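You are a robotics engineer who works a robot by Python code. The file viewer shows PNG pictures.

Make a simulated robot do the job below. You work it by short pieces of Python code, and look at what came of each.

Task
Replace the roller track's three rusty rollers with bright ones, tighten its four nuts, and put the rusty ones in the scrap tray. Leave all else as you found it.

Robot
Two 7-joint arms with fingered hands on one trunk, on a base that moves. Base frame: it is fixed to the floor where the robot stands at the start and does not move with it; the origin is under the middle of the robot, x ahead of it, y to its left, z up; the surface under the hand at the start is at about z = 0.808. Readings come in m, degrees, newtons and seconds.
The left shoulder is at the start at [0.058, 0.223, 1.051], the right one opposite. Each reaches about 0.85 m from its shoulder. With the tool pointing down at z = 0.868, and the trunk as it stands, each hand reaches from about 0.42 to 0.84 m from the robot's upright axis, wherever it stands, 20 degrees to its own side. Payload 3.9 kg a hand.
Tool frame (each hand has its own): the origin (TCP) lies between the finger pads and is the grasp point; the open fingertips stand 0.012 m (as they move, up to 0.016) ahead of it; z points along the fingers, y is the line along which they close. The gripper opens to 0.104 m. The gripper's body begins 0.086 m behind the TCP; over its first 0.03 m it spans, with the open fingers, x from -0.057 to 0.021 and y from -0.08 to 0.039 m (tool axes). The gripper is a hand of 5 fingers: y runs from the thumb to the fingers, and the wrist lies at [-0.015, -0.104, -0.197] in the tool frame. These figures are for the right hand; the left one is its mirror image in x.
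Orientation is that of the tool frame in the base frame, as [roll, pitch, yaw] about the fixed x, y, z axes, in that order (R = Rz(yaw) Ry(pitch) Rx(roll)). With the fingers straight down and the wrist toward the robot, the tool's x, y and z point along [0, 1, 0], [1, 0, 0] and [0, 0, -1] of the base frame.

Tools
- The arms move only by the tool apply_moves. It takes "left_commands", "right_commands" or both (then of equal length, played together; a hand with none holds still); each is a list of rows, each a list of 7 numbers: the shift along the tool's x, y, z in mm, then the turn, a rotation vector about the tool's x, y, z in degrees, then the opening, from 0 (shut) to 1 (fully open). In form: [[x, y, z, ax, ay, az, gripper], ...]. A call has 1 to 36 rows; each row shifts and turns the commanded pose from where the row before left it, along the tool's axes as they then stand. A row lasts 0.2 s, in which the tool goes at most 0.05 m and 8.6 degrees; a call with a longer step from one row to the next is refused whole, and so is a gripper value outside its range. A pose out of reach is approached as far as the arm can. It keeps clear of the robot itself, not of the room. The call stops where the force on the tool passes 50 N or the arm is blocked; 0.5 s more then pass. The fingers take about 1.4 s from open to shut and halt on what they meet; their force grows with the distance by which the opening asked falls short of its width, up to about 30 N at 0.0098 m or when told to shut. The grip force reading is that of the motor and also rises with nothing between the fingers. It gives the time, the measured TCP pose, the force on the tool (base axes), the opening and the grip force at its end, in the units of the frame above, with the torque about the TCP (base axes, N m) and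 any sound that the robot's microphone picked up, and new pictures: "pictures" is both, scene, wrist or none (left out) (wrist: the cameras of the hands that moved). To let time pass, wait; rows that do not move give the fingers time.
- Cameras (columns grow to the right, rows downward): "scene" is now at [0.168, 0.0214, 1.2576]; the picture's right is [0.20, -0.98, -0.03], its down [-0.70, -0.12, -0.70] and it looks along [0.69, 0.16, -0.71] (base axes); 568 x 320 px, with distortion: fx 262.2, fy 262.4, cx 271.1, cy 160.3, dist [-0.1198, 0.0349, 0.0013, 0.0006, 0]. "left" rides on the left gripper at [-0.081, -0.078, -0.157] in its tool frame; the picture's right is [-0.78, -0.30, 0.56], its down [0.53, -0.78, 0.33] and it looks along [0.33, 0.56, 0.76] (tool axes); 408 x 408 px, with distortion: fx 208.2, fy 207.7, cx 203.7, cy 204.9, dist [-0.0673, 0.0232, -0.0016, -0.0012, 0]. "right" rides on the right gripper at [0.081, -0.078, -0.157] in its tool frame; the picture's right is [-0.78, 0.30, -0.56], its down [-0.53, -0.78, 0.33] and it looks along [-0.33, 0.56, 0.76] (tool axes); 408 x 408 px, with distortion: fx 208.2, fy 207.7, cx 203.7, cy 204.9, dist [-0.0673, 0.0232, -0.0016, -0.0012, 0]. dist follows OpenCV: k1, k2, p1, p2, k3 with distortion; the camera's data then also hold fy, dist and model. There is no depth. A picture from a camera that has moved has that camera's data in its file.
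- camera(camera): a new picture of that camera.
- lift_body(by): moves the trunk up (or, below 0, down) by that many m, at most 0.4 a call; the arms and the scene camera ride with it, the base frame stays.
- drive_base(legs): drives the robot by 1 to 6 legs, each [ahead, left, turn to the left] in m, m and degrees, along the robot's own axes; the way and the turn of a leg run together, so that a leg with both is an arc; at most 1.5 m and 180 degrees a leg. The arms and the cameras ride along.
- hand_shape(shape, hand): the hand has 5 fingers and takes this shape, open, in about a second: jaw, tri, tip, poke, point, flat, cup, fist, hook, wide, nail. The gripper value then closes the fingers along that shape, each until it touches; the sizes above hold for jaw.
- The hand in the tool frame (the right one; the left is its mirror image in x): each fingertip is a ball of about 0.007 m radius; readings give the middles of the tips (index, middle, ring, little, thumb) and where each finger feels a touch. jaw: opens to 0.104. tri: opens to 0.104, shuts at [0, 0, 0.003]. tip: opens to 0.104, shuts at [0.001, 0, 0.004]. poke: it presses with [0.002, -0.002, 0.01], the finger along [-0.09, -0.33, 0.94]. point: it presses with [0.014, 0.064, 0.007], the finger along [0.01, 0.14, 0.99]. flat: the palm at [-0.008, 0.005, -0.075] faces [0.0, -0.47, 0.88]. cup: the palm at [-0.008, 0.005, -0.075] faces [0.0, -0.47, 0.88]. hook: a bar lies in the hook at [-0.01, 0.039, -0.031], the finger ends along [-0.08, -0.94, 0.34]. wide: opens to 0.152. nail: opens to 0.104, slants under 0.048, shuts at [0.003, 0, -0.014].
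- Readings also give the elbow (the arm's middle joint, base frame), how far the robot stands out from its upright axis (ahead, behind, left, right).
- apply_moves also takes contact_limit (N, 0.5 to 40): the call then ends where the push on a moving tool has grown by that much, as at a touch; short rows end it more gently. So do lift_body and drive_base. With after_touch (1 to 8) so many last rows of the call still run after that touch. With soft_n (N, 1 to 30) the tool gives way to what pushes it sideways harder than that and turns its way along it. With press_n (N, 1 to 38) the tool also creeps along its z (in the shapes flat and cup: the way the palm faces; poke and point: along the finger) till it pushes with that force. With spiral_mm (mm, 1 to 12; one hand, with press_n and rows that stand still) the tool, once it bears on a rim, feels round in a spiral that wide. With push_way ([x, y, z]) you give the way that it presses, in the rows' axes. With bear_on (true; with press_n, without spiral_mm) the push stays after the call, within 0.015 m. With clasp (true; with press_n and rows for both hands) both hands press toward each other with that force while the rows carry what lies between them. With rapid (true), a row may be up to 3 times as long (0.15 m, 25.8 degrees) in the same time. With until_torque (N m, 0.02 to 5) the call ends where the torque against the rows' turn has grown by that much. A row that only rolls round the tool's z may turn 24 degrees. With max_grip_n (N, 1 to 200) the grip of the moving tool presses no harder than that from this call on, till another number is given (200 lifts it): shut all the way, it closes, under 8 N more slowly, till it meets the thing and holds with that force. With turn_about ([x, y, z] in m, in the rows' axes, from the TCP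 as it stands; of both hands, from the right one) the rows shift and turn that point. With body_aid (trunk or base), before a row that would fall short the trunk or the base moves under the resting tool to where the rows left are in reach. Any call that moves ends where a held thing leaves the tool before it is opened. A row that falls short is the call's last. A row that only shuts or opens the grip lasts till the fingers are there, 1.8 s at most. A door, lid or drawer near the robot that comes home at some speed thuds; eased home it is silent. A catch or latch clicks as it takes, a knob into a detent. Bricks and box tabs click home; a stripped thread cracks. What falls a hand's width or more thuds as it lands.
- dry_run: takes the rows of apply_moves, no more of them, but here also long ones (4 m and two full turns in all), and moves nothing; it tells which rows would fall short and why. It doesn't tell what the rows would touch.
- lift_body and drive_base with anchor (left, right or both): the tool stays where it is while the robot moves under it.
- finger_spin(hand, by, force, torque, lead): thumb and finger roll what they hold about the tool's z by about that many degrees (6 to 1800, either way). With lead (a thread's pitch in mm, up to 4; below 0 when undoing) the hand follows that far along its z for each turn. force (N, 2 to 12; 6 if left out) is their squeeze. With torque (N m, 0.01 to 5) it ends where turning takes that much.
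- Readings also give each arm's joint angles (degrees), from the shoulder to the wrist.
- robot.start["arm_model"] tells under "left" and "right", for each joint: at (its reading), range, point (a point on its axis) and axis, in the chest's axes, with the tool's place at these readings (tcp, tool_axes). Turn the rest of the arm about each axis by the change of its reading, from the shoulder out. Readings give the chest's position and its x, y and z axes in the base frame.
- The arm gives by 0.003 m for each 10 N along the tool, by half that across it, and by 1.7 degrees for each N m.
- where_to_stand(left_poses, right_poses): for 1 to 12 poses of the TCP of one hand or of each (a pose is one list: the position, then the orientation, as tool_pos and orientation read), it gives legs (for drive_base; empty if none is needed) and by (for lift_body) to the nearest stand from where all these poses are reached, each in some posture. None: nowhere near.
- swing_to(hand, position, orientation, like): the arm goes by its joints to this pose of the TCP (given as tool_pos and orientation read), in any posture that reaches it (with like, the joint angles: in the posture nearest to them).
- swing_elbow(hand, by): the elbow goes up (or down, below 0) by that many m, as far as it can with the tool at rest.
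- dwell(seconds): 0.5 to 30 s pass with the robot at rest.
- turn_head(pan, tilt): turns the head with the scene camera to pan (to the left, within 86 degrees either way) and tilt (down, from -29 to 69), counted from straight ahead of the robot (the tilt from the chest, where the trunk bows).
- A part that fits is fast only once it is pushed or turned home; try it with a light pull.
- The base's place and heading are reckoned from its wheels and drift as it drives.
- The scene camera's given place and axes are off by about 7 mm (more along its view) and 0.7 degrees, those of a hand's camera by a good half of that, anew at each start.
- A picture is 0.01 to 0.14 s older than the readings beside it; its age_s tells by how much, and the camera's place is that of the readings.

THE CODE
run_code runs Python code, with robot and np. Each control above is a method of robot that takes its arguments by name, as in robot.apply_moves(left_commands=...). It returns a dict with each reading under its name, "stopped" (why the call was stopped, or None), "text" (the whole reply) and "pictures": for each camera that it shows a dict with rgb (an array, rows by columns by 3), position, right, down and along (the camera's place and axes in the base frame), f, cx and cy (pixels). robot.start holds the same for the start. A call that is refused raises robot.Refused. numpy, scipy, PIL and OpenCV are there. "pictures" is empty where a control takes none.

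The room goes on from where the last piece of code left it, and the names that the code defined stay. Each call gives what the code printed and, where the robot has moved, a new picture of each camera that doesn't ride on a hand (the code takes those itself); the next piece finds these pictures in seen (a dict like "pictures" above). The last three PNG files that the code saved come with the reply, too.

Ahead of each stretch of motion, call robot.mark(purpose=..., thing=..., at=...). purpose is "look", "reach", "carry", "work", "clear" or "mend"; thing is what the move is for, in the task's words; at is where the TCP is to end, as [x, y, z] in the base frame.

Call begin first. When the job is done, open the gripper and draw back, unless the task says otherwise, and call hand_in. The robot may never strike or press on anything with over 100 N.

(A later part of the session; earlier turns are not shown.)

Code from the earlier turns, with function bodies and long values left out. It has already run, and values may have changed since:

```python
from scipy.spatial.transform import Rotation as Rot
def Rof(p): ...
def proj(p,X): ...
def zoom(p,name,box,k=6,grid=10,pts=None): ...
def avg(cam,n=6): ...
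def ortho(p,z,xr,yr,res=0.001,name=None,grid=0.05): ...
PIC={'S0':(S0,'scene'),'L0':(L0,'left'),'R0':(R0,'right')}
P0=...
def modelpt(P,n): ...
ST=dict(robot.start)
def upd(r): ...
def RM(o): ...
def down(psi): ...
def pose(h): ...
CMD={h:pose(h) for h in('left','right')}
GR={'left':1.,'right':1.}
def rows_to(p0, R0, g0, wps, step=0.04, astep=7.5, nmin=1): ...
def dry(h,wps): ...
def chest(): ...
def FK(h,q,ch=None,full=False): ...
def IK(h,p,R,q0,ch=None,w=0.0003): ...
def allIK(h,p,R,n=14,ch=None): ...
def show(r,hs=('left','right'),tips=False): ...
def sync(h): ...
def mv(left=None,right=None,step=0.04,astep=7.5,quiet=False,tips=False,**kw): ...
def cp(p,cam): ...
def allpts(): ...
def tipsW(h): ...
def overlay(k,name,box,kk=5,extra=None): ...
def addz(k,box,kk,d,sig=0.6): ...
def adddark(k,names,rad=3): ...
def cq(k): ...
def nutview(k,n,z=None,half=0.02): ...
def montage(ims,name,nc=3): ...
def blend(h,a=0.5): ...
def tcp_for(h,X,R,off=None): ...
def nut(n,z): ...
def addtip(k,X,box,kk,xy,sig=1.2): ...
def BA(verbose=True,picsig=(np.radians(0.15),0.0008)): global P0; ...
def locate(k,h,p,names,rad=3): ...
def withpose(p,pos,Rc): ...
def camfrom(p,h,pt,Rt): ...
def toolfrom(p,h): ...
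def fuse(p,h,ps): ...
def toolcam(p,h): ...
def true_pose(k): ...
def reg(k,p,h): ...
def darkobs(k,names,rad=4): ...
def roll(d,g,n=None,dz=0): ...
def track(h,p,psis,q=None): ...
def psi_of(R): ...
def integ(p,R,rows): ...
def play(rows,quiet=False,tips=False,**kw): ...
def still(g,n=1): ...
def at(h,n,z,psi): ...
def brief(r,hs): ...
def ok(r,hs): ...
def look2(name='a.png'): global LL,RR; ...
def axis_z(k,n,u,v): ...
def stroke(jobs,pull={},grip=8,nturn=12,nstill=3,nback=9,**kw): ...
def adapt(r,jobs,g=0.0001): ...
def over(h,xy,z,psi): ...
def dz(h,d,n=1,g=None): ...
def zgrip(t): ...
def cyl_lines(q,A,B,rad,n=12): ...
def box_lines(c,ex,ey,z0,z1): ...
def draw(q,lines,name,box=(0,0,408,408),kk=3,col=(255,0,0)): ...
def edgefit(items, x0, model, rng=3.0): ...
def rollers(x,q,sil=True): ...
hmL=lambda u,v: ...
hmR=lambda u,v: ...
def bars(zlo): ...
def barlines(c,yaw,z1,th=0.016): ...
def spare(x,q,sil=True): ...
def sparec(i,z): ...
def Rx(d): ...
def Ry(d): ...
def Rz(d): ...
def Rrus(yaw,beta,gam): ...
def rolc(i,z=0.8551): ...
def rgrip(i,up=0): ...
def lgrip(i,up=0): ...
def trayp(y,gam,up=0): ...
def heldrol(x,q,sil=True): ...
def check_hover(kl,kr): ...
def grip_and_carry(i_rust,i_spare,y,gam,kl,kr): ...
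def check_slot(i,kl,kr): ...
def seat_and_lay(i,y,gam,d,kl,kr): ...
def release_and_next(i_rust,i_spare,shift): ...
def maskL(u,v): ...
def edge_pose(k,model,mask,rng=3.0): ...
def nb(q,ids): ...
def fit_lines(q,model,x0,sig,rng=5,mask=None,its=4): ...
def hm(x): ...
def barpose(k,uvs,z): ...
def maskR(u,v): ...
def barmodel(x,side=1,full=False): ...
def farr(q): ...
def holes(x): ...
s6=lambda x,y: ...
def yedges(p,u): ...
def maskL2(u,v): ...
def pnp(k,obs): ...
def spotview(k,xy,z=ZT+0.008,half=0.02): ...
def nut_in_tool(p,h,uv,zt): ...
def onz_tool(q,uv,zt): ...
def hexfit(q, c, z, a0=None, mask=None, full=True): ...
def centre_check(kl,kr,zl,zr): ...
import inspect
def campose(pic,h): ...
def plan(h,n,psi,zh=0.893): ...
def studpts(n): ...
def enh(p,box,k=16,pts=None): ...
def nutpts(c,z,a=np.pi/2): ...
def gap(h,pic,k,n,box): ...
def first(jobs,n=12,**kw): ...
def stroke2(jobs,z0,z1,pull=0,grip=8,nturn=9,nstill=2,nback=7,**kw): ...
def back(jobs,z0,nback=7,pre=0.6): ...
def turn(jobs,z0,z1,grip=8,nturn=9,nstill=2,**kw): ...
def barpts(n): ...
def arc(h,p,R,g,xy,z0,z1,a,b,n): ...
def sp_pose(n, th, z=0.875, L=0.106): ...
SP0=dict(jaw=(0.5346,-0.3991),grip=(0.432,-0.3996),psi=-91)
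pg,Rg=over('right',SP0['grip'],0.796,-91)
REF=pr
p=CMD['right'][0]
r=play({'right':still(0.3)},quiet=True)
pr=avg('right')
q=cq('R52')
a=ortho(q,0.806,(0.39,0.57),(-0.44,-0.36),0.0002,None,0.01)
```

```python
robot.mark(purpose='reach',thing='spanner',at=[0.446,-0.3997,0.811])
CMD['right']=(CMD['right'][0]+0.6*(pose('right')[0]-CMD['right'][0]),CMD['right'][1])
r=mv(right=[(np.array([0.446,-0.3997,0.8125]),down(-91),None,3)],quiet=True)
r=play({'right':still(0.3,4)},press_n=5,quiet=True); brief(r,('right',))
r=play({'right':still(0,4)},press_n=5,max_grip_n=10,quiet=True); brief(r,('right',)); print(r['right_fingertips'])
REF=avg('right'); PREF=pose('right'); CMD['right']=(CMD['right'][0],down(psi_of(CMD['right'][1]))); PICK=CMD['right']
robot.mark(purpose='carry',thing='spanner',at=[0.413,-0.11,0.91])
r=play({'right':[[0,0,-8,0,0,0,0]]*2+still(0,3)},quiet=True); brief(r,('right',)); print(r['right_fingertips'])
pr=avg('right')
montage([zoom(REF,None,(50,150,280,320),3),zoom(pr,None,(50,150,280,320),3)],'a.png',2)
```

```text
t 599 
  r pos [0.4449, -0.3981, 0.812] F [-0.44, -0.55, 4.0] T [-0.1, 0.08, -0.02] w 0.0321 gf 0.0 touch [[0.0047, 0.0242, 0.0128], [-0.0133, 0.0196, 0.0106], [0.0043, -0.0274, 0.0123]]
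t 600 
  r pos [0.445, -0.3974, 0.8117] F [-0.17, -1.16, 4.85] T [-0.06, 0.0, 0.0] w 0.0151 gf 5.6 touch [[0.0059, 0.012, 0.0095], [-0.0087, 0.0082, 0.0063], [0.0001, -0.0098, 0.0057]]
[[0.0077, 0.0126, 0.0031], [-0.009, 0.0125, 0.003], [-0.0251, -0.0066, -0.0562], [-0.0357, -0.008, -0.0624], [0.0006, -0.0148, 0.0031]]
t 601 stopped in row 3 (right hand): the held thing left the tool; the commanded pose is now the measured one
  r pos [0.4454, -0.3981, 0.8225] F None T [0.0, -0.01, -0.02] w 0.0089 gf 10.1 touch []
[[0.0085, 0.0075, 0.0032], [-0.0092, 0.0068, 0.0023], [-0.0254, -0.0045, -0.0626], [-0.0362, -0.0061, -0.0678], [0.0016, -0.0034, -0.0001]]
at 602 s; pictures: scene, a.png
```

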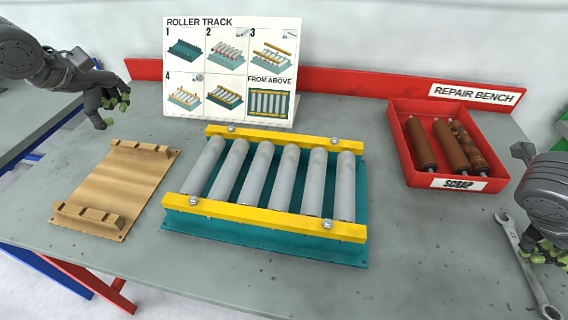

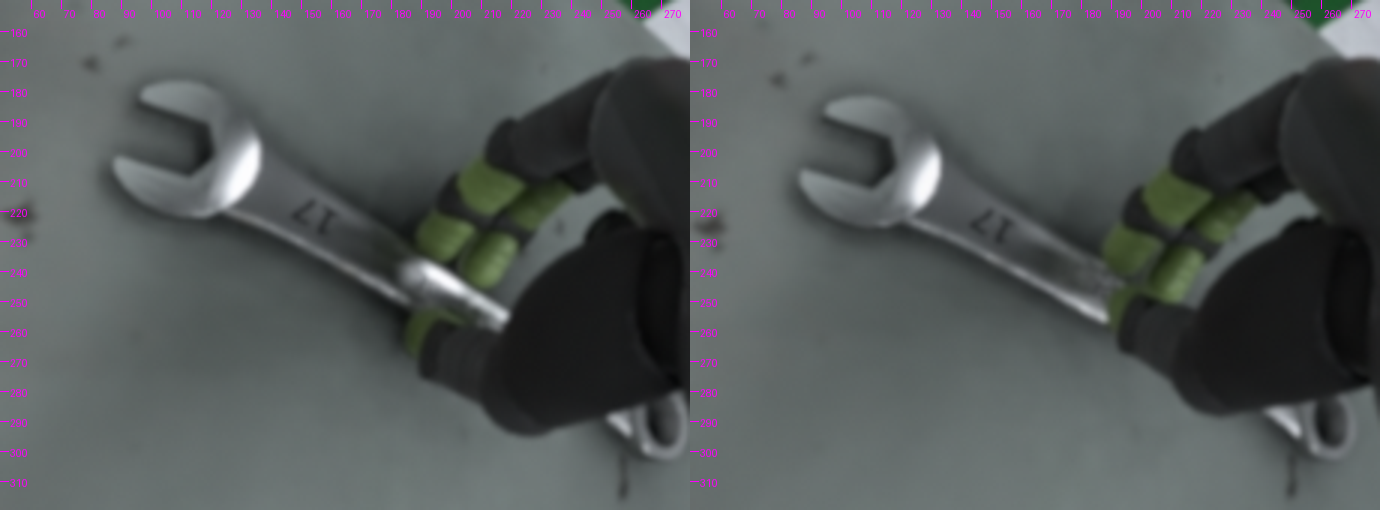

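```python
robot.mark(purpose='mend',thing='spanner',at=[0.447,-0.3997,0.793])
r=mv(right=[(np.array([0.447,-0.3995,0.829]),down(-91),0,1)],quiet=True)
r=upd(robot.hand_shape(shape='nail',hand='right')); GR['right']=1
r=play({'right':still(0.27)},quiet=True); brief(r,('right',))
pr=avg('right'); reg('R53',pr,'right'); q=cq('R53')
a=ortho(q,0.805,(0.33,0.57),(-0.44,-0.36),0.00025,None,0.01); montage([zoom(pr,None,(50,150,280,320),4),a],'a.png',2)
print(CMD['right'][0],campose(pr,'right')[0])
```

```text
t 606 
  r pos [0.4475, -0.3999, 0.8279] F [-0.08, -0.01, -0.27] T [0.05, 0.03, -0.03] w 0.0286 gf 0.1 touch []
[ 0.447  -0.3995  0.829 ] [ 0.4469 -0.3984  0.8286]
at 606 s; pictures: scene, a.png
```

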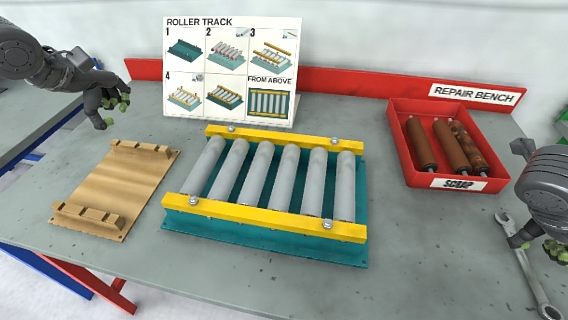

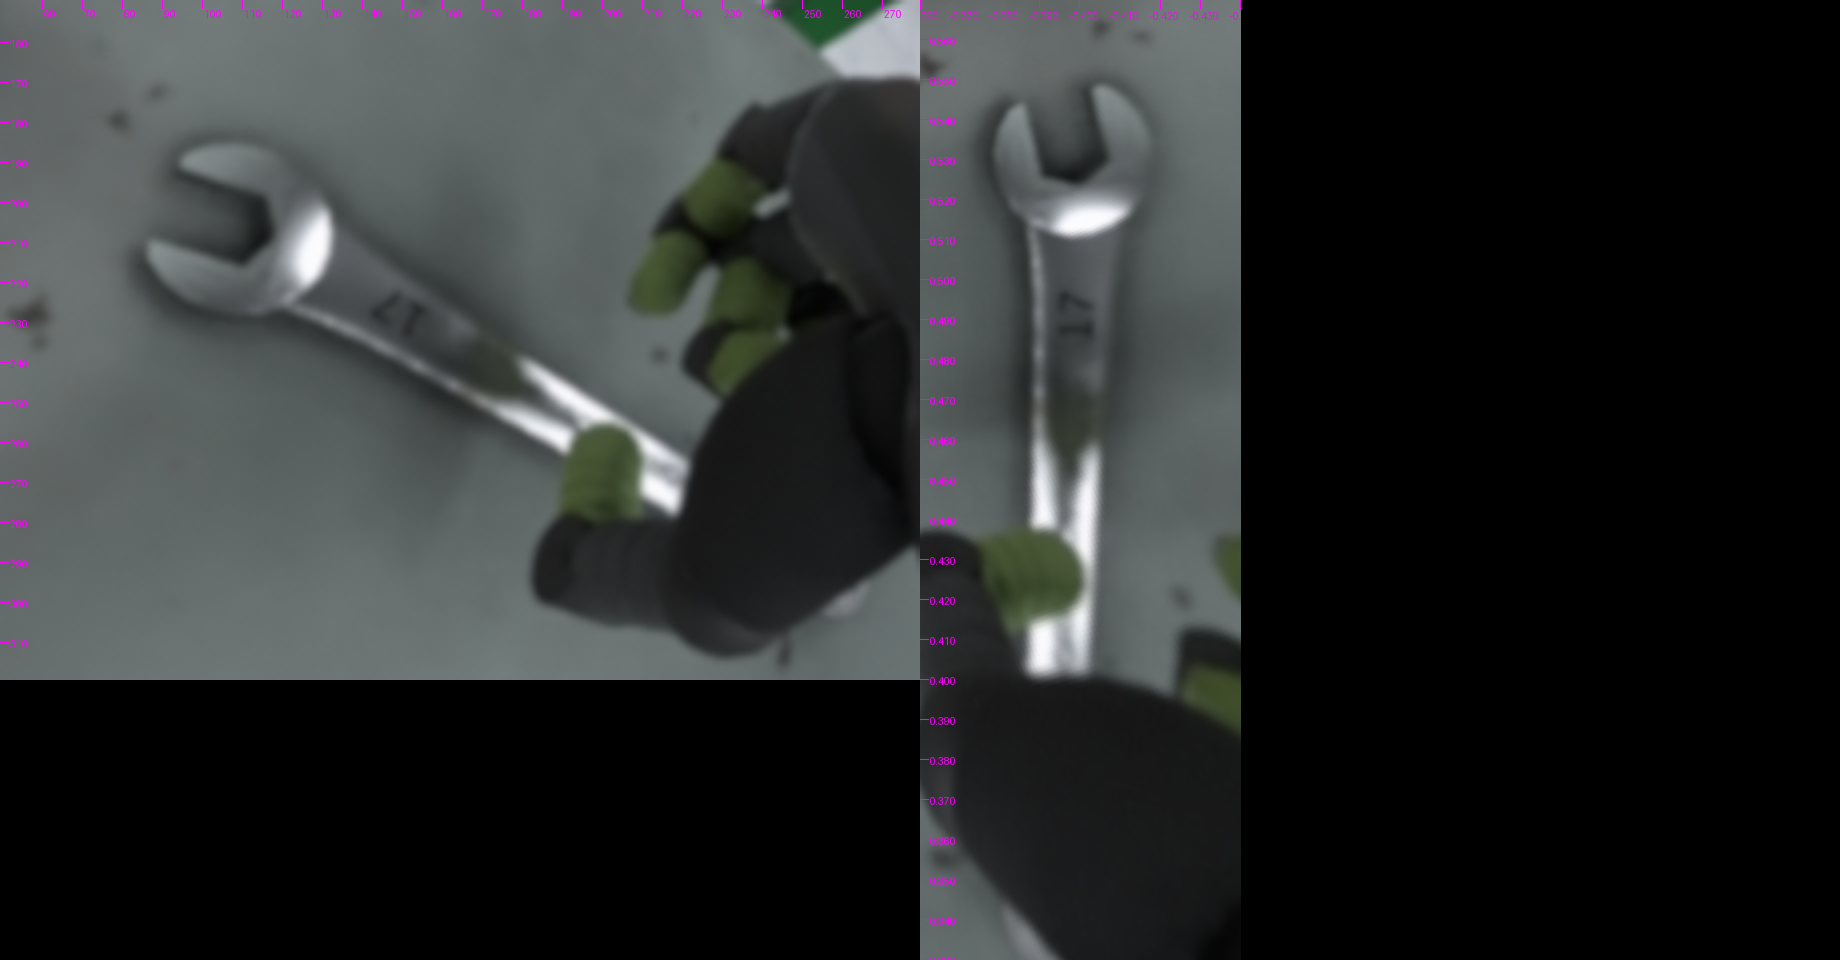

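```python
pg,Rg=over('right',(0.450,-0.3972),0.796,-91.5)
r=mv(right=[(pg+[0,0,0.012],Rg,None,2),(pg,Rg,None,2)],quiet=True)
r=play({'right':still(0.27,4)},press_n=3,quiet=True); brief(r,('right',))
r=play({'right':still(0,4)},press_n=3,max_grip_n=5,quiet=True); brief(r,('right',)); print(r['right_fingertips'])
REF=avg('right'); SREF=avg('scene'); PREF=pose('right'); CMD['right']=(CMD['right'][0],down(psi_of(CMD['right'][1]))); PICK=CMD['right']
robot.mark(purpose='carry',thing='spanner',at=[0.413,-0.10,0.90])
r=play({'right':[[0,0,-8,0,0,0,0]]*2+still(0,4)},quiet=True); brief(r,('right',)); print(r['right_fingertips'])
pr=avg('right'); ps=avg('scene')
montage([zoom(REF,None,(50,130,280,320),3),zoom(pr,None,(50,130,280,320),3)],'a.png',2)
montage([zoom(SREF,None,(480,200,568,320),7),zoom(ps,None,(480,200,568,320),7)],'b.png',2)
```

```text
t 608 
  r pos [0.4482, -0.3977, 0.7935] F [-0.48, -0.1, 1.2] T [-0.03, 0.0, 0.01] w 0.0292 gf 0.1 touch [[0.0065, 0.0171, -0.0072]]
t 609 
  r pos [0.4478, -0.3978, 0.7931] F [-0.11, -0.6, 2.72] T [-0.02, -0.01, 0.0] w 0.0157 gf 4.7 touch [[0.0044, 0.0095, -0.0141], [0.0016, -0.0092, -0.0139]]
[[0.0036, 0.0141, -0.0148], [-0.0097, -0.0023, -0.0498], [-0.0246, -0.0076, -0.058], [-0.0363, -0.0081, -0.0646], [0.0013, -0.0143, -0.0155]]
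t 610 
  r pos [0.4468, -0.3979, 0.8097] F [-0.13, 0.21, -1.02] T [0.02, -0.02, 0.02] w 0.0122 gf 5.0 touch [[0.0021, 0.008, -0.0114], [-0.0014, -0.0101, -0.0072]]
[[0.0035, 0.0121, -0.0142], [-0.0086, -0.0026, -0.0577], [-0.0251, -0.0049, -0.0639], [-0.0363, -0.0053, -0.069], [0.0035, -0.014, -0.0153]]
at 611 s; pictures: scene, a.png, b.png
```

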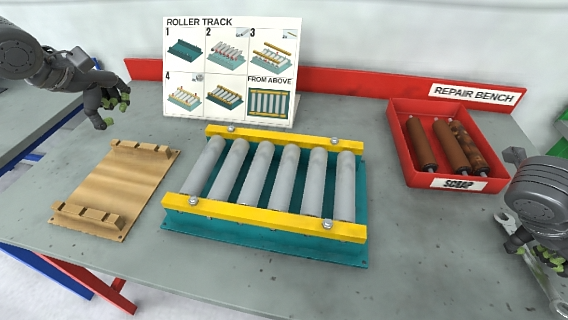

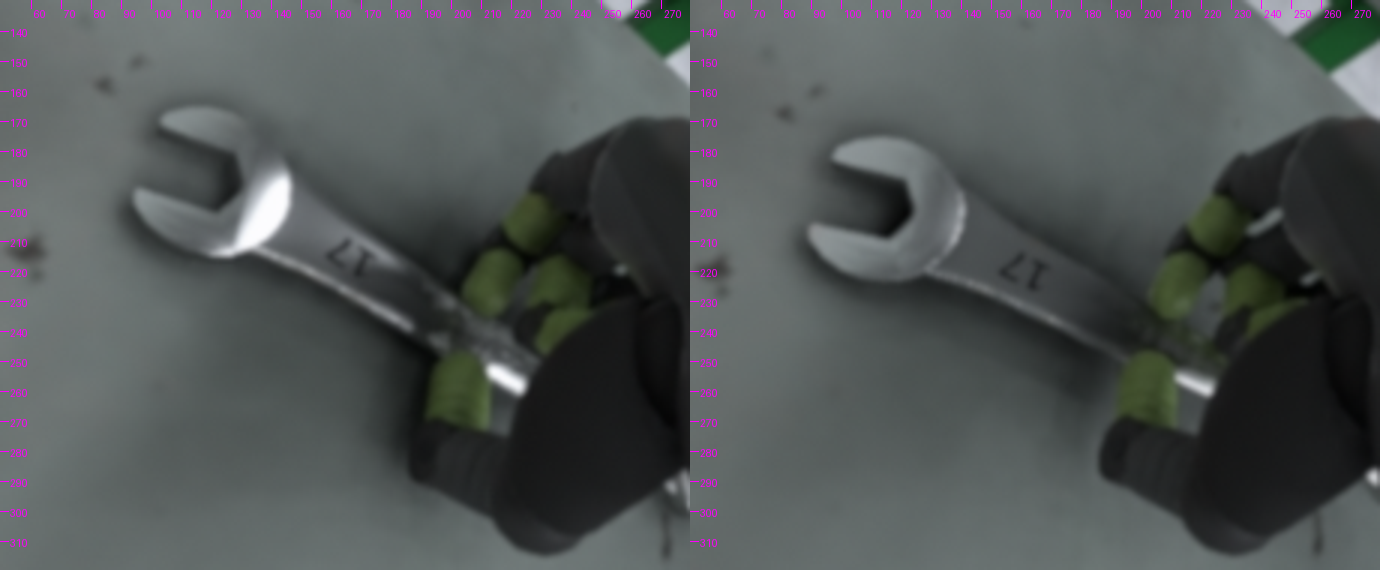

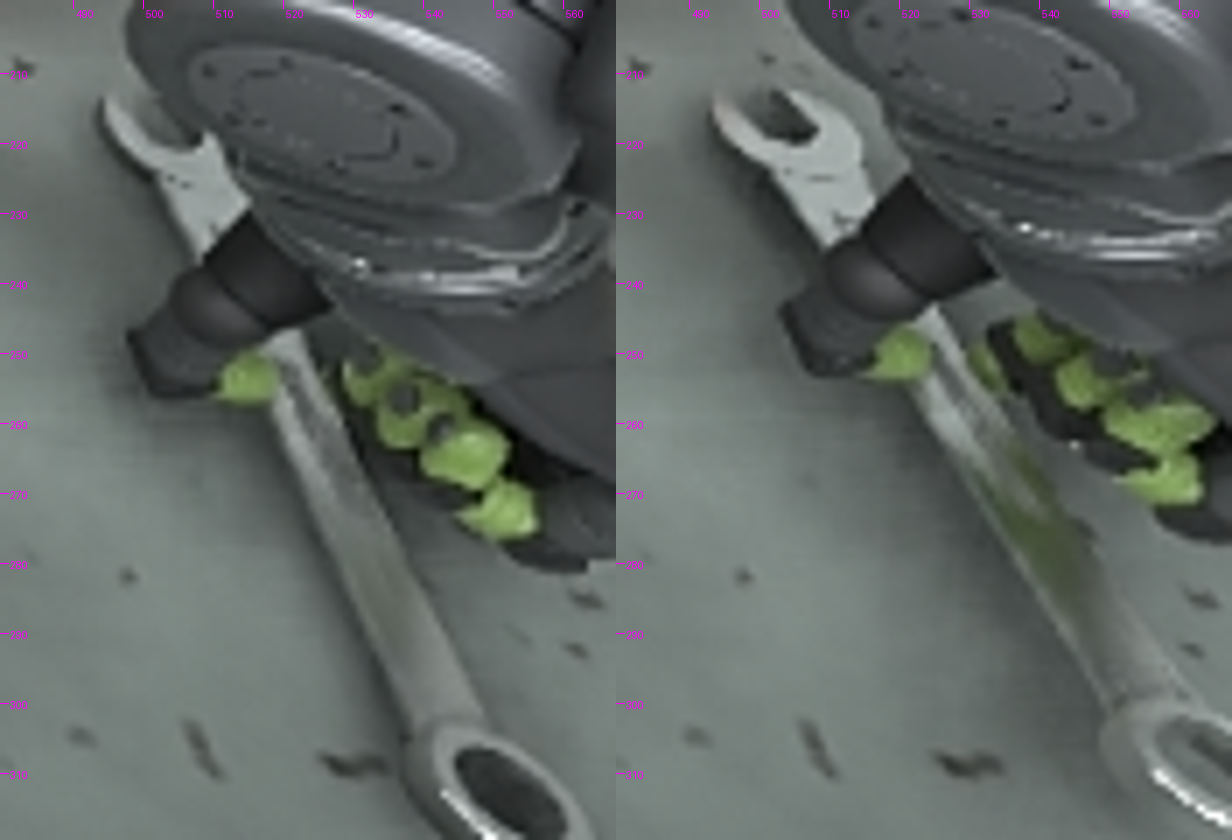

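```python
qs=cp(ps,'scene')
ortho(qs,0.875,(0.38,0.68),(-0.10,0.32),0.0004,'a.png',0.02)
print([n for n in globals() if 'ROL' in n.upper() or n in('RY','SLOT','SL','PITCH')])
```

```text
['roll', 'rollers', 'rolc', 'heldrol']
at 611 s; pictures: a.png
```

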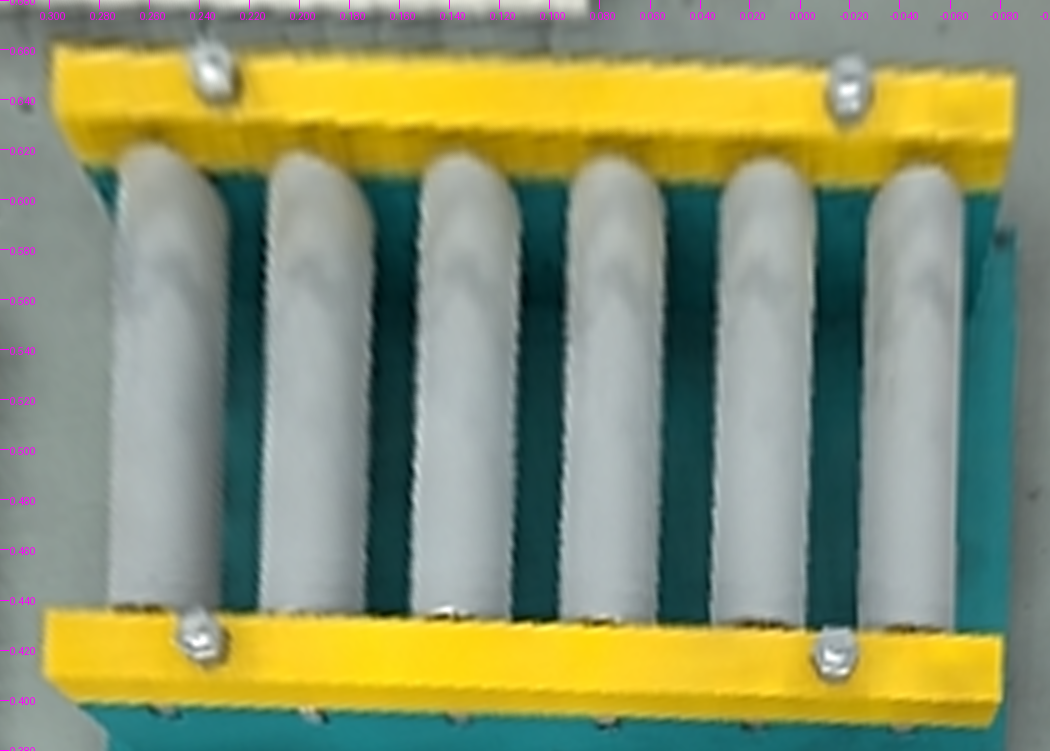

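```python
p=CMD['right'][0].copy(); L=0.098; z0=0.7931
w=[]
for z in(0.82,0.83,0.84,0.85,0.86,0.87,0.88,0.89,0.90):
    hh=min(z-z0,0.07); w.append((np.array([p[0]+L-np.sqrt(L*L-hh*hh),p[1],z]),None,0,1))
r=mv(right=w+[(w[-1][0],None,0,4)],max_grip_n=7,quiet=True); brief(r,('right',))
pr=avg('right'); ps=avg('scene')
montage([zoom(pr,None,(50,130,330,380),3),zoom(ps,None,(460,140,568,320),4)],'a.png',2)
```

```text
t 613 
  r pos [0.4766, -0.3976, 0.8977] F [-0.09, 0.04, -0.78] T [-0.03, 0.0, 0.0] w 0.0111 gf 6.8 touch [[0.0033, 0.0073, -0.0123], [0.0006, -0.0099, -0.0075]]
at 613 s; pictures: scene, a.png
```

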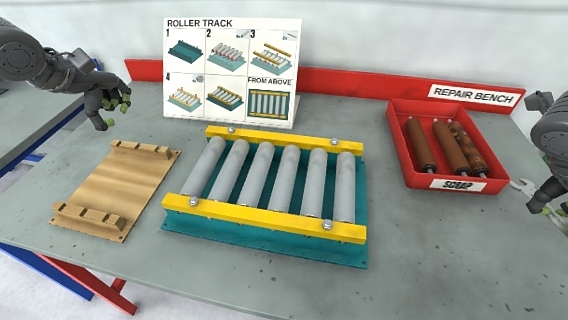

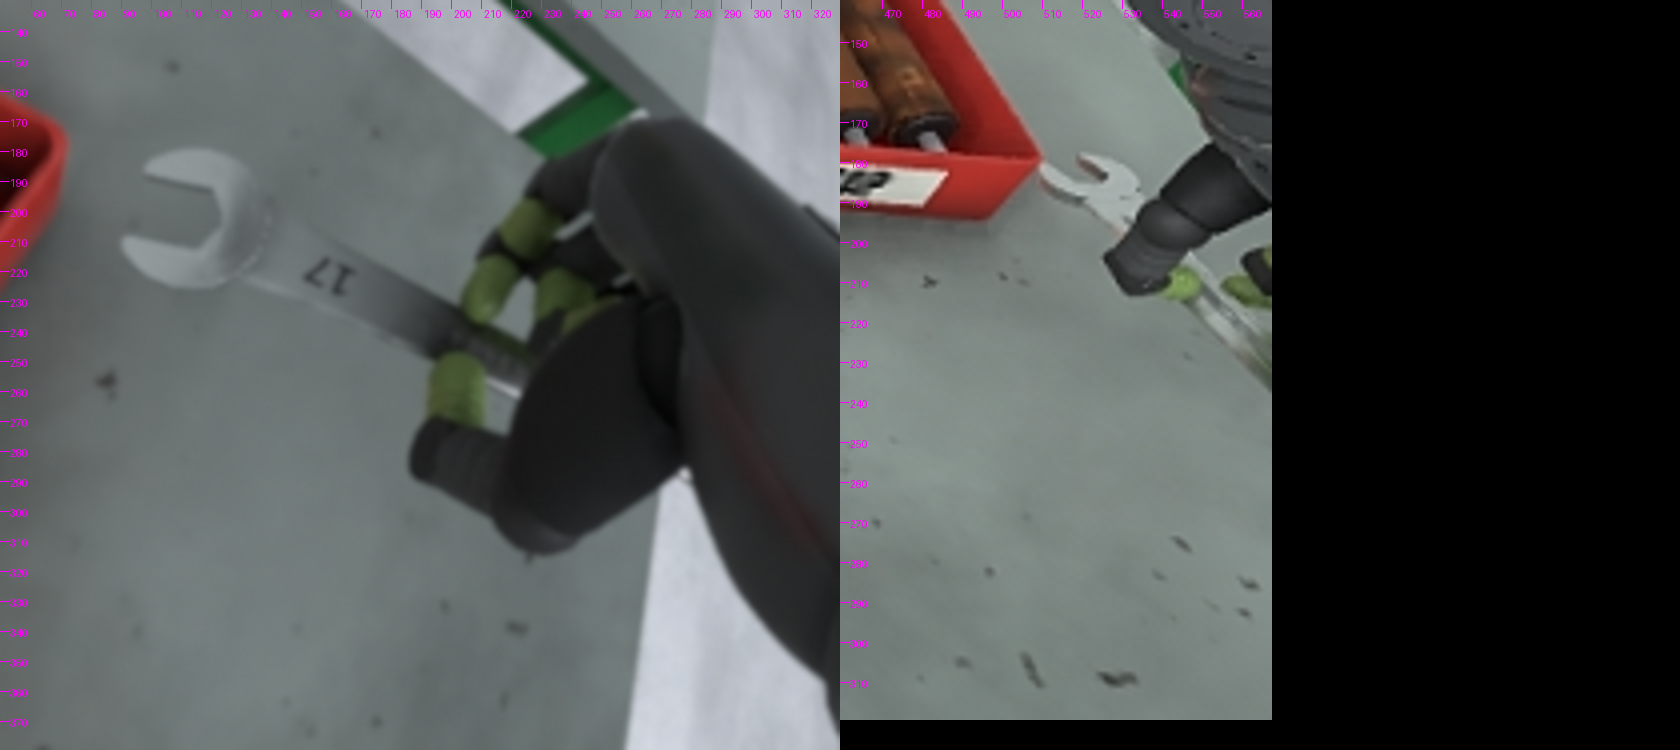

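```python
qt0=toolcam(REF,'right')
# top face of the head while it lay on the bench, tool frame
zt0=PREF[0][2]-0.8068
def tview(pic,z,xr=(0.055,0.11),yr=(-0.028,0.028),res=0.00008):
    return ortho(toolcam(pic,'right'),z,xr,yr,res,None,0.005)
montage([tview(REF,zt0),tview(pr,zt0+0.012)],'a.png',2); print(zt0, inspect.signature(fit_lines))
ps2=ps; zoom(ps,'b.png',(500,165,568,240),12,grid=5)
```

```text
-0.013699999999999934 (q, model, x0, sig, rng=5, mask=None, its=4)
at 613 s; pictures: a.png, b.png
```

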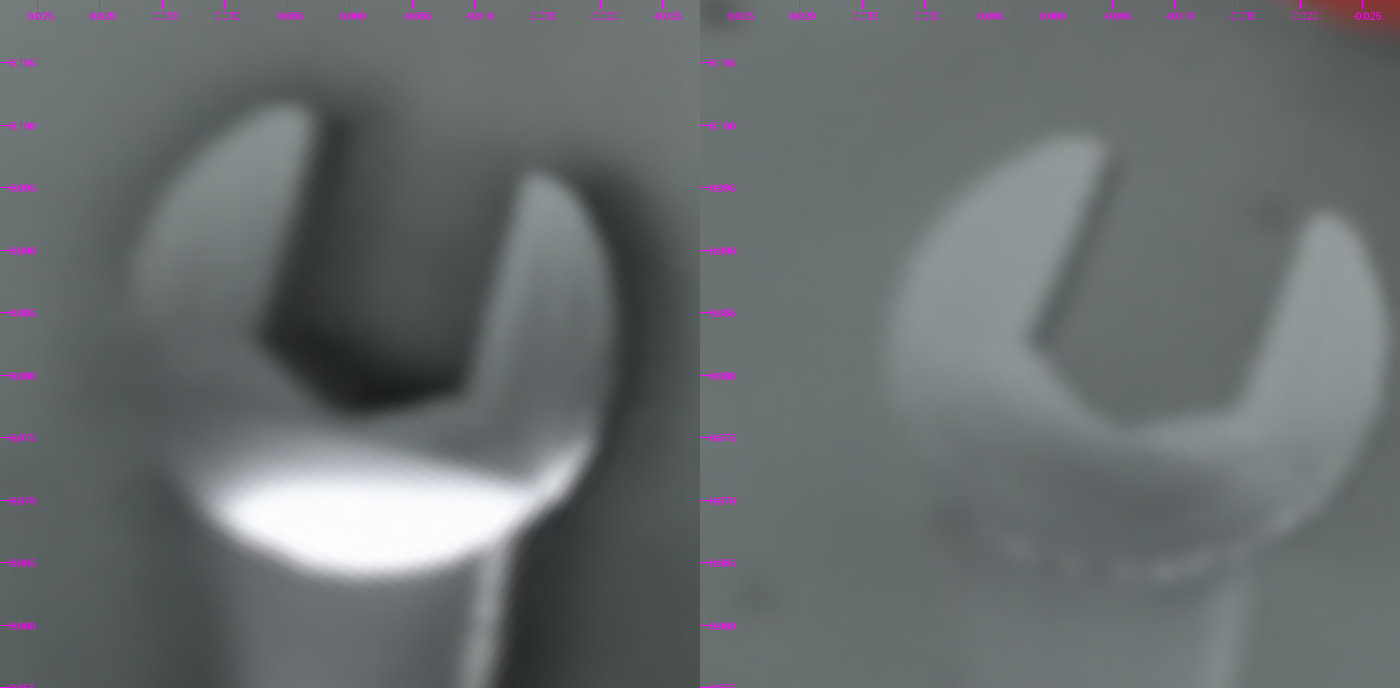

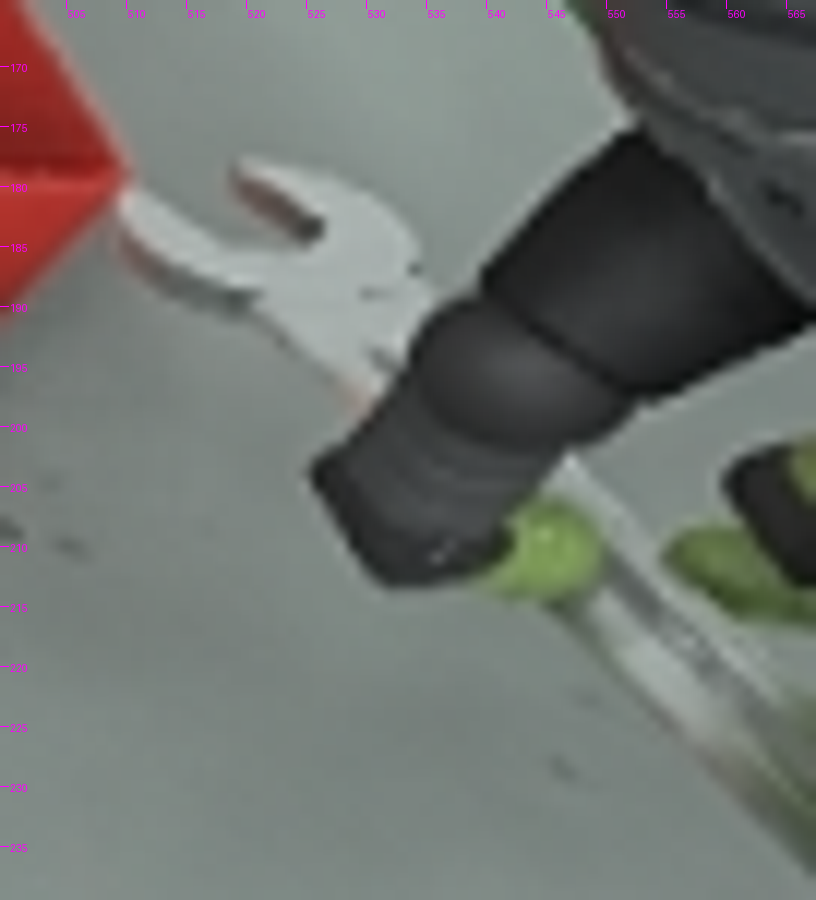

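```python
from scipy.optimize import least_squares
KP=dict(B=(0.1008,0.0026),E=(0.0828,0.0074),D=(0.0764,-0.0002),C=(0.0786,-0.0092),A=(0.096,-0.014))
O=np.array([0.003,-0.0005,-0.0105])   # shank middle at the pinch, as it lay
def sp_pts(x,P): return (np.atleast_2d(P)-O)@Rot.from_euler('xyz',x[3:],degrees=True).as_matrix().T+O+x[:3]
M={k:np.array([*v,-0.0137]) for k,v in KP.items()}
qt=toolcam(pr,'right')
obs={k:proj(qt,[[0.11-v*0.00008,0.028-(u-700)*0.00008,zt0+0.012]])[0] for k,(u,v) in dict(B=(1108,148),E=(1027,343),D=(1127,432),C=(1243,408),A=(1307,220)).items()}
qs=cp(ps,'scene'); p,R=campose(pr,'right'); p=(p+pose('right')[0])/2
sob=dict(A=(509.6,180.8),B=(519.4,177.9),E=(526.4,182.7))
tb=np.array(r['right_fingertips'][4]); soff=np.array([545,210.3])-proj(qs,[p+R@tb])[0]; print('scene offset',soff)
def res(x,ws=1):
    e=[(proj(qt,sp_pts(x,M[k]))[0]-obs[k])/0.4 for k in obs]
    e+=[ws*(proj(qs,p+sp_pts(x,M[k])@R.T)[0]+soff-sob[k])/0.8 for k in sob]
    return np.concatenate(e+[(x[:3]-[0,0,0.001])/[0.003,0.0007,0.001]])
for ws in(1,0):
    s=least_squares(res,np.zeros(6),args=(ws,)); print(s.x[:3]*1000,s.x[3:],np.abs(s.fun).max(),np.sqrt(np.diag(np.linalg.inv(s.jac.T@s.jac)))[3:], sp_pts(s.x,[0.0855,-0.0022,-0.0102]))
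    if ws: XS=s.x
```

```text
scene offset [1.9462 1.3448]
[ 0.1967 -1.1941  1.9321] [-25.325  -12.262   -0.1914] 3.5843437284091806 [4.0505 0.8593 0.5091] [[ 0.0836 -0.0034  0.0099]]
[ 0.5039 -1.1666  2.0523] [-23.6948 -13.4819   0.3667] 2.117993922170527 [4.4847 1.0993 0.589 ] [[ 0.0835 -0.0026  0.0117]]
at 613 s; pictures: none, as the robot has not moved
```

```python
XS=np.array([0.0003,-0.0011,0.0017,-20,-12.5,0.0])
N0=np.array([0.0855,-0.0022,-0.0105])
def sp_hand(xy,z,jaw,pitch=7,back=0,side=0):
    Rs=down(jaw-105)@Rot.from_euler('y',-pitch,degrees=True).as_matrix()
    Rh=Rs@Rot.from_euler('xyz',XS[3:],degrees=True).as_matrix().T
    u=np.array([np.cos(np.radians(jaw)),np.sin(np.radians(jaw)),0]); v=np.array([-u[1],u[0],0])
    return np.array([xy[0],xy[1],z])-back*u+side*v-Rh@sp_pts(XS,N0)[0],Rh
AX={n:modelpt(P0,n)[:2].copy() for n in('NL','NR','FL','FR')}
p0,R0=CMD['right']
p,R=sp_hand(AX['NL'],0.884,112); print(p,Rot.from_matrix(R).as_euler('xyz',degrees=True))
for nm,v in dict(tip=(0.0035,0.0121,-0.0142),dip=(0.002,0.029,-0.017),pip=(0.001,0.046,-0.037),ttip=(0.003,-0.014,-0.0153),ip=(0.001,-0.035,-0.019),little=(-0.036,-0.005,-0.069)).items(): print(nm,(p+R@np.array(v)).round(4))
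print(p+R@sp_pts(XS,[-0.10,0,-0.0105])[0])
for n,js in(('NL',(112,)),('FL',(118,)),('FR',(88,148)),('NR',(90,150))):
  for j in js:
    t=dry('right',[(np.array([0.47,-0.15,0.94]),down(-30),0),(*sp_hand(AX[n],0.91,j,back=0.03),0),(*sp_hand(AX[n],0.884,j),0),(*sp_hand(AX[n],0.884,j-25),0),(*sp_hand(AX[n],0.884,j-50),0)]).split('\n')[0]; print(n,j,t)
```

```text
[0.43   0.1515 0.885 ] [-160.0839   -4.7547   92.74  ]
tip [0.446  0.155  0.8945]
dip [0.4629 0.1546 0.8912]
pip [0.4858 0.1536 0.9041]
ttip [0.422  0.1525 0.9043]
ip [0.4036 0.1488 0.9148]
little [0.4507 0.111  0.9484]
[0.4443 0.0527 0.9066]
NL 112 every row is in reach
FL 118 right hand would fall short: row 2, 3, 4 (row 2: the arm would meet the robot's body; short by 0.038 m and 5.0 degrees; another posture of the arm reaches the last pose; with body_aid the robot looks for a place from which the rows are in reach)
FR 88 every row is in reach
FR 148 right hand would fall short: row 2, 3 (row 2: the arm is stretched; short by 0.022 m and 6.0 degrees; another posture of the arm reaches the last pose; with body_aid the robot looks for a place from which the rows are in reach)
NR 90 every row is in reach
NR 150 every row is in reach
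at 613 s; pictures: scene
```

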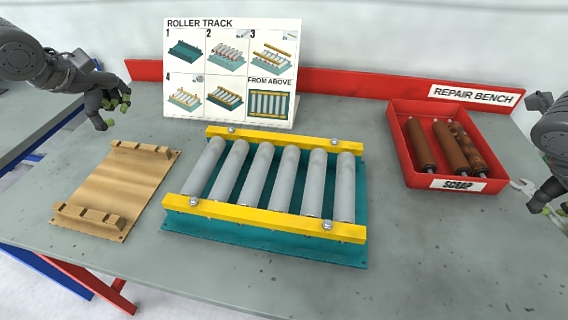

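```python
def eul(R): return [float(v) for v in Rot.from_matrix(R).as_euler('xyz',degrees=True)]
for j in(20,35,58,75,90,105,118):
    t=dry('right',[(np.array([0.47,-0.15,0.94]),down(-30),0),(*sp_hand(AX['FL'],0.91,j,5,back=0.03),0),(*sp_hand(AX['FL'],0.884,j,5),0)]).split('\n')[0]; print(j,t[:150])
for js in((118,95,75),(58,35,15)):
    ps_=[[*map(float,p),*eul(R)] for p,R in[sp_hand(AX['FL'],0.884,j,5) for j in js]]
    print(robot.where_to_stand(right_poses=ps_)['text'])
print(ST['trunk travel left (down, up)'],ST['stands out'])
```

```text
20 right hand would fall short: row 2, 3 (row 2: joint 2 at its end (1 is at the shoulder); short by 0.056 m and 10.0 degrees; no clear posture reaches t
35 right hand would fall short: row 2, 3 (row 2: the arm would meet the robot's body; short by 0.017 m and 2.0 degrees; no clear posture reaches the last
58 every row is in reach
75 every row is in reach
90 every row is in reach
105 right hand would fall short: row 2, 3 (row 2: joint 2 at its end (1 is at the shoulder); short by 0.007 m and 1.0 degrees; the last pose is in reach w
118 right hand would fall short: row 2, 3 (row 2: the arm is stretched; short by 0.035 m and 5.0 degrees; no clear posture reaches the last pose from here
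legs: [[0.15, 0.075, 0.0]]
by: 0.0
legs: [[0.075, 0.15, 0.0]]
by: 0.0
[-0.176, 0.215] [0.584, 0.423, 0.604, 0.564]
at 613 s; pictures: scene
```

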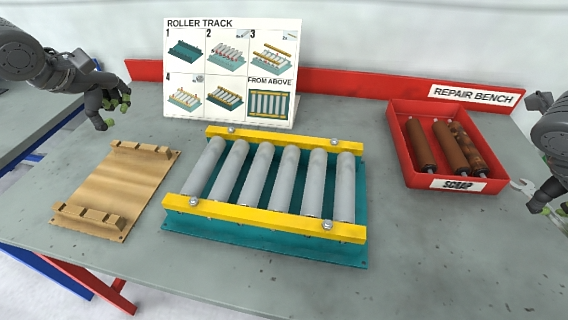

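```python
from scipy.spatial.transform import Slerp
def flow(h,pts,Rend,ns):
    # positions pts, orientation blended evenly over the whole way
    R0=CMD[h][1]; S=Slerp([0,1],Rot.from_matrix(np.array([R0,Rend]))); tot=sum(ns); k=0; w=[]
    for p,n in zip(pts,ns):
        k+=n; w.append((np.array(p,float),S(min(1,k/tot*1.08)).as_matrix(),None,n))
    return w
CMD['right']=(CMD['right'][0]+0.6*(pose('right')[0]-CMD['right'][0]),CMD['right'][1])
pe,Re=sp_hand(AX['NL'],0.900,112,5,back=0.028)
robot.mark(purpose='carry',thing='spanner',at=[float(v) for v in pe])
w=flow('right',[(0.472,-0.385,0.915),(0.465,-0.33,0.93),(0.445,-0.02,0.935),pe+[0,-0.03,0.015],pe],Re,[2,2,9,4,2])
print(dry('right',w).split('\n')[0])
r=mv(right=w+[(pe,None,None,3)],quiet=True); brief(r,('right',))
pr=avg('right'); ps=avg('scene'); reg('R54',pr,'right')
montage([zoom(pr,None,(20,120,280,320),4),zoom(ps,None,(170,160,330,260),5)],'a.png',2)
```

```text
every row is in reach
t 618 
  r pos [0.4401, 0.1247, 0.8985] F [-0.09, 0.09, -1.37] T [0.05, 0.03, 0.01] w 0.0102 gf 6.8 touch [[0.0047, 0.008, -0.0105], [0.0005, -0.0099, -0.0065]]
at 618 s; pictures: scene
```

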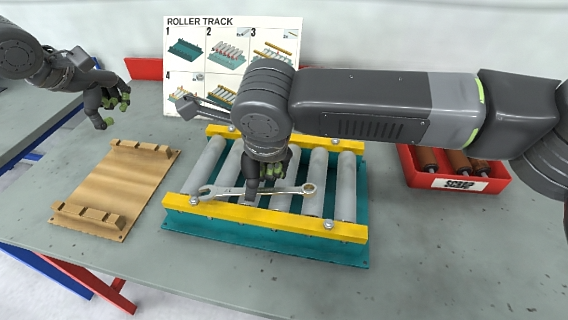

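```python
qt=toolcam(pr,'right'); qs=cp(ps,'scene'); p,R=campose(pr,'right'); print(p,pose('right')[0],CMD['right'][0])
MP=np.array(list(M.values()))
a=zoom(pr,None,(40,150,160,260),7,pts=proj(qt,sp_pts(XS,MP)))
b=zoom(ps,None,(180,175,230,215),16,grid=5,pts=proj(qs,p+sp_pts(XS,MP)@R.T))
montage([a,b],'d.png',2)
zoom(ps,'e.png',(180,165,330,220),9,pts=proj(qs,p+sp_pts(XS,np.vstack([MP,[[-0.1005,-0.002,-0.017]]]))@R.T))
```

```text
[0.4404 0.1252 0.8991] [0.4401 0.1247 0.8985] [0.4405 0.1255 0.898 ]
at 618 s; pictures: d.png, e.png
```

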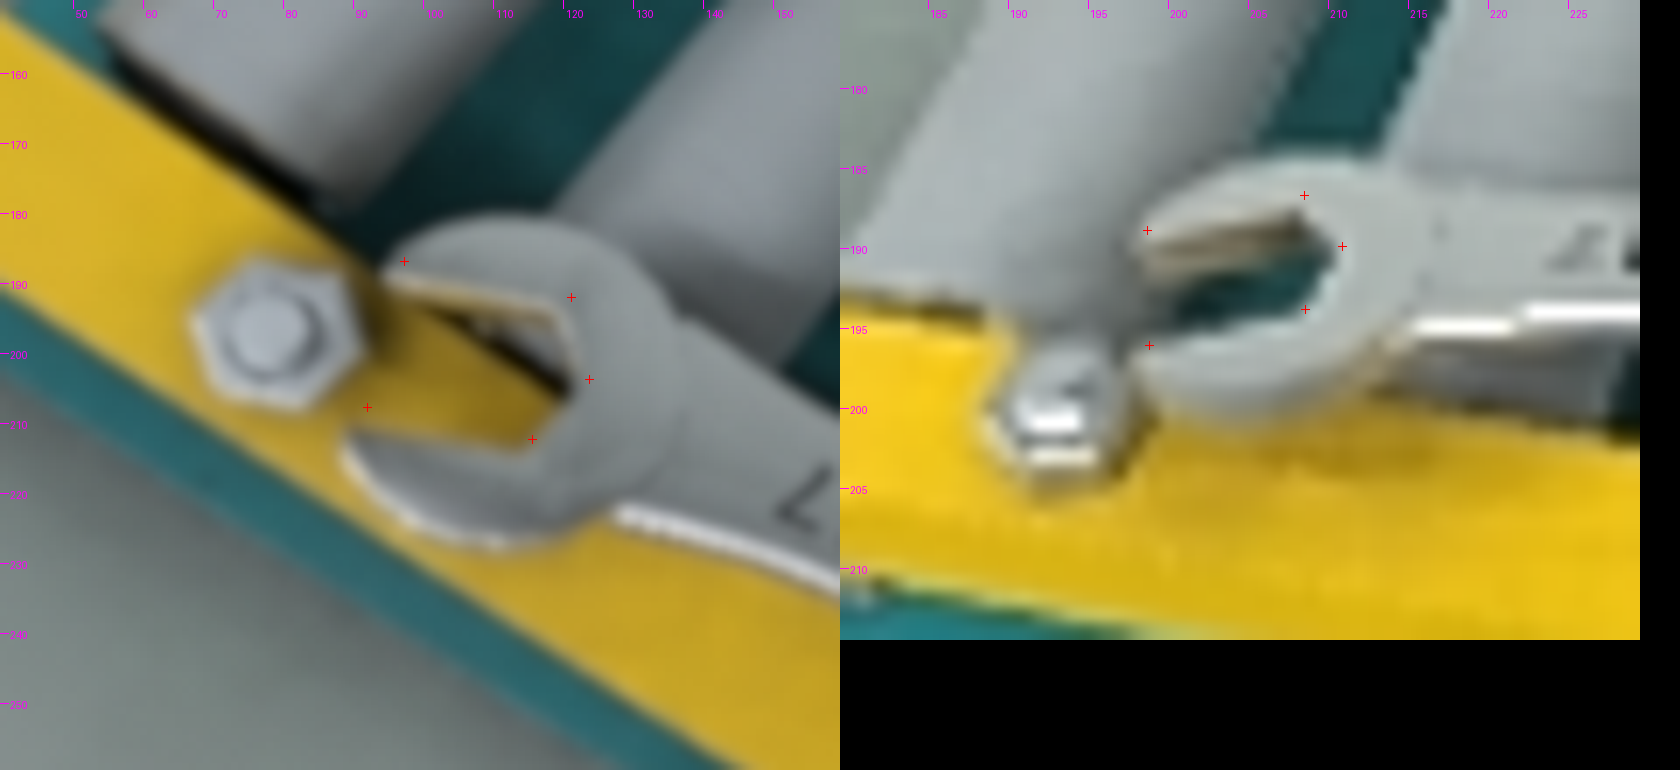

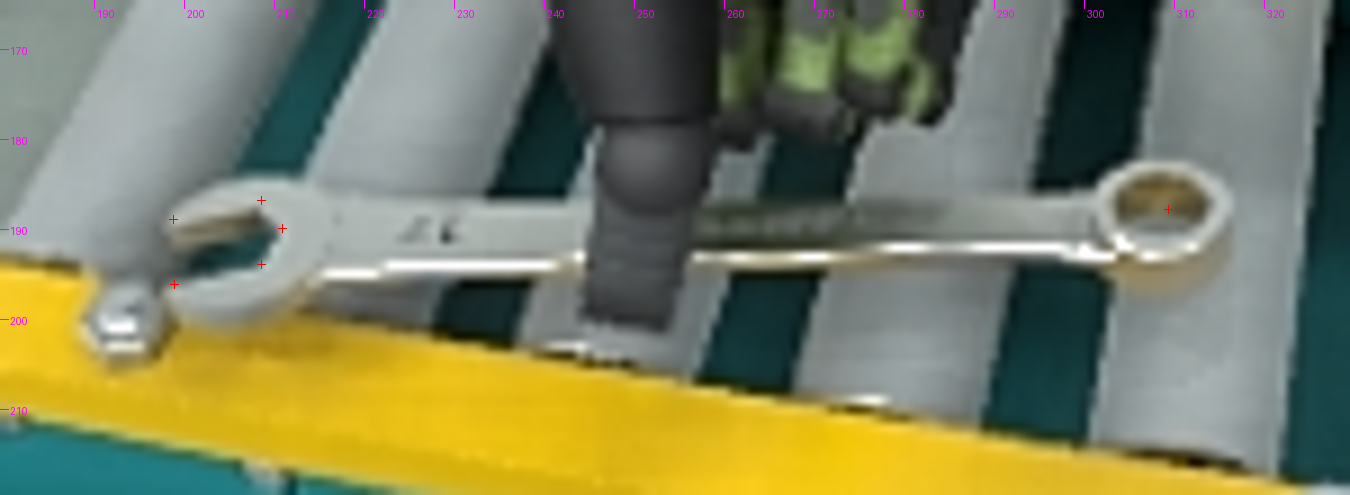

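```python
def handpose(k):
    q=cq(k); qt=toolcam(PIC[k][0],'right'); R=Rof(q).T@Rof(qt); return q['position']-R@qt['position'],R
def spfit(k,obs,ps=None,sob=None,soff=(0,0),x0=None,pri=(0.002,0.0007,0.001,4,3,3)):
    qt=toolcam(PIC[k][0],'right'); p,R=handpose(k); x0=XS if x0 is None else x0
    def res(x):
        e=[(proj(qt,sp_pts(x,M[n]))[0]-obs[n])/0.5 for n in obs]
        if ps is not None:
            qs=cp(ps,'scene'); e+=[(proj(qs,p+sp_pts(x,M[n])@R.T)[0]+soff-sob[n])/0.6 for n in sob]
        return np.concatenate(e+[(x-x0)/np.array(pri)])
    s=least_squares(res,x0); x=s.x
    Rs=R@Rot.from_euler('xyz',x[3:],degrees=True).as_matrix(); u=Rs@[np.cos(np.radians(15)),-np.sin(np.radians(15)),0]
    print('fit',(x[:3]*1000).round(1),x[3:].round(1),'res',np.abs(s.fun).max().round(1),'head',(p+R@sp_pts(x,N0)[0]).round(4),'jaw %.1f pitch %.1f roll %.1f'%(np.degrees(np.arctan2(u[1],u[0])),np.degrees(np.arcsin(-Rs[2,0])),np.degrees(np.arcsin(Rs[2,1]))))
    return x
M['R']=np.array([-0.1005,-0.002,-0.017])
obs=dict(B=(94.7,188.4),E=(118.5,193.5),D=(121.9,205.6),C=(113.8,214.5),A=(88.5,211))
sob=dict(B=(198.1,189.4),E=(208.1,187.4),D=(210.6,190.5),C=(208.4,194.3),A=(198.3,196.8),R=(308.7,186.6))
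print(proj(qs,[[*AX['NL'],0.8865],[*AX['NL'],0.8905]]))
x1=spfit('R54',obs,ps,sob); x2=spfit('R54',obs)
x,m=hexfit(cq('R54'),AX['NL'],0.8862,np.radians(22)); print(x[:2],np.degrees(x[2]))
montage([nutview('R54','NL'),zoom(pr,None,(60,178,100,218),12,pts=proj(cq('R54'),np.vstack(m)))],'a.png',2)
```

```text
[[193.0088 199.1877]
 [192.476  197.8838]]
fit [ 0.9 -1.2  1.3] [-18.3 -12.2  -2. ] res 1.8 head [0.4276 0.2089 0.9025] jaw 113.7 pitch 4.1 roll -1.2
fit [ 0.5 -1.4  1.7] [-18.9 -10.7  -2.4] res 1.4 head [0.4275 0.2087 0.9043] jaw 113.5 pitch 2.6 roll -0.6
n 39 med 0.92
[0.4181 0.2344] 21.55466509650925
at 618 s; pictures: a.png
```

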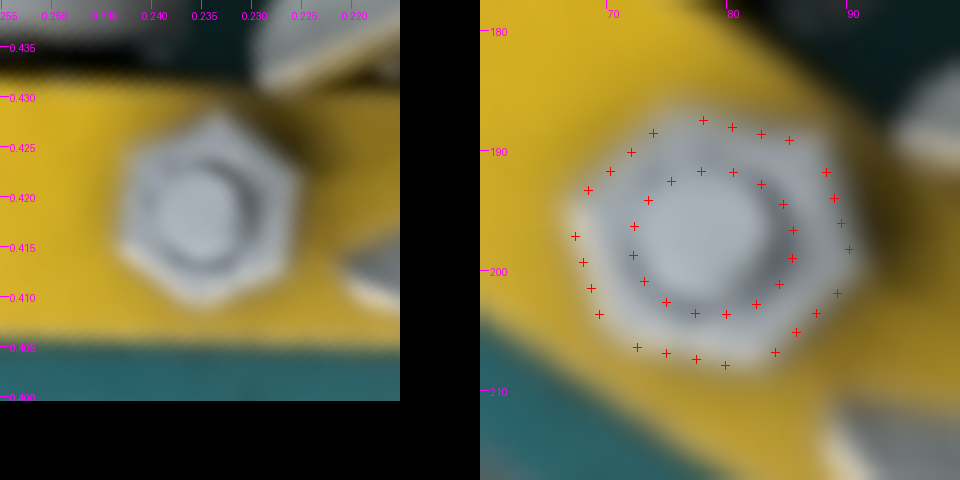

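```python
XS=x1.copy(); NC={'NL':np.array([0.4181,0.2344])}; JAW={'NL':111.5}
def go_sp(n,z,back,jaw=None,side=0,rows=2,hold=2,pitch=5,**kw):
    p,R=sp_hand(NC[n],z,JAW[n] if jaw is None else jaw,pitch,back,side)
    w=[(p,R,None,rows)]+([(p,None,None,hold)] if hold else [])
    r=mv(right=w,quiet=True,**kw); brief(r,('right',)); return r
def resync(k,a=0.8):
    p,R=handpose(k); CMD['right']=(CMD['right'][0]+a*(p-CMD['right'][0]),CMD['right'][1])
KN=[54]
def snap(n,box=(55,160,145,240)):
    global pr,kk
    KN[0]+=1; kk='R%d'%KN[0]; pr=avg('right'); reg(kk,pr,'right'); qt=toolcam(pr,'right'); p,R=handpose(kk)
    print(kk,'hand-cmd',((p-CMD['right'][0])*1000).round(1),'head',(p+R@sp_pts(XS,N0)[0]).round(4))
    a=zoom(pr,None,box,9,pts=proj(qt,sp_pts(XS,MP)))
    b=ortho(cq(kk),0.8868,(AX[n][0]-0.035,AX[n][0]+0.035),(AX[n][1]-0.045,AX[n][1]+0.025),0.0001,None,0.005)
    montage([a,b],'v%d.png'%(KN[0]%3),2)
resync('R54')
robot.mark(purpose='work',thing='near-left nut',at=[0.43,0.15,0.884])
r=go_sp('NL',0.8845,0.023,rows=3)
snap('NL')
```

```text
t 620 
  r pos [0.4357, 0.1284, 0.8816] F [-0.26, -0.08, -0.78] T [-0.01, -0.03, 0.01] w 0.0102 gf 7.1 touch [[0.0043, 0.0085, -0.0107], [0.0014, -0.0103, -0.0071]]
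R55 hand-cmd [-0.6 -0.2 -0.6] head [0.4259 0.2128 0.8841]
at 620 s; pictures: scene, v1.png
```

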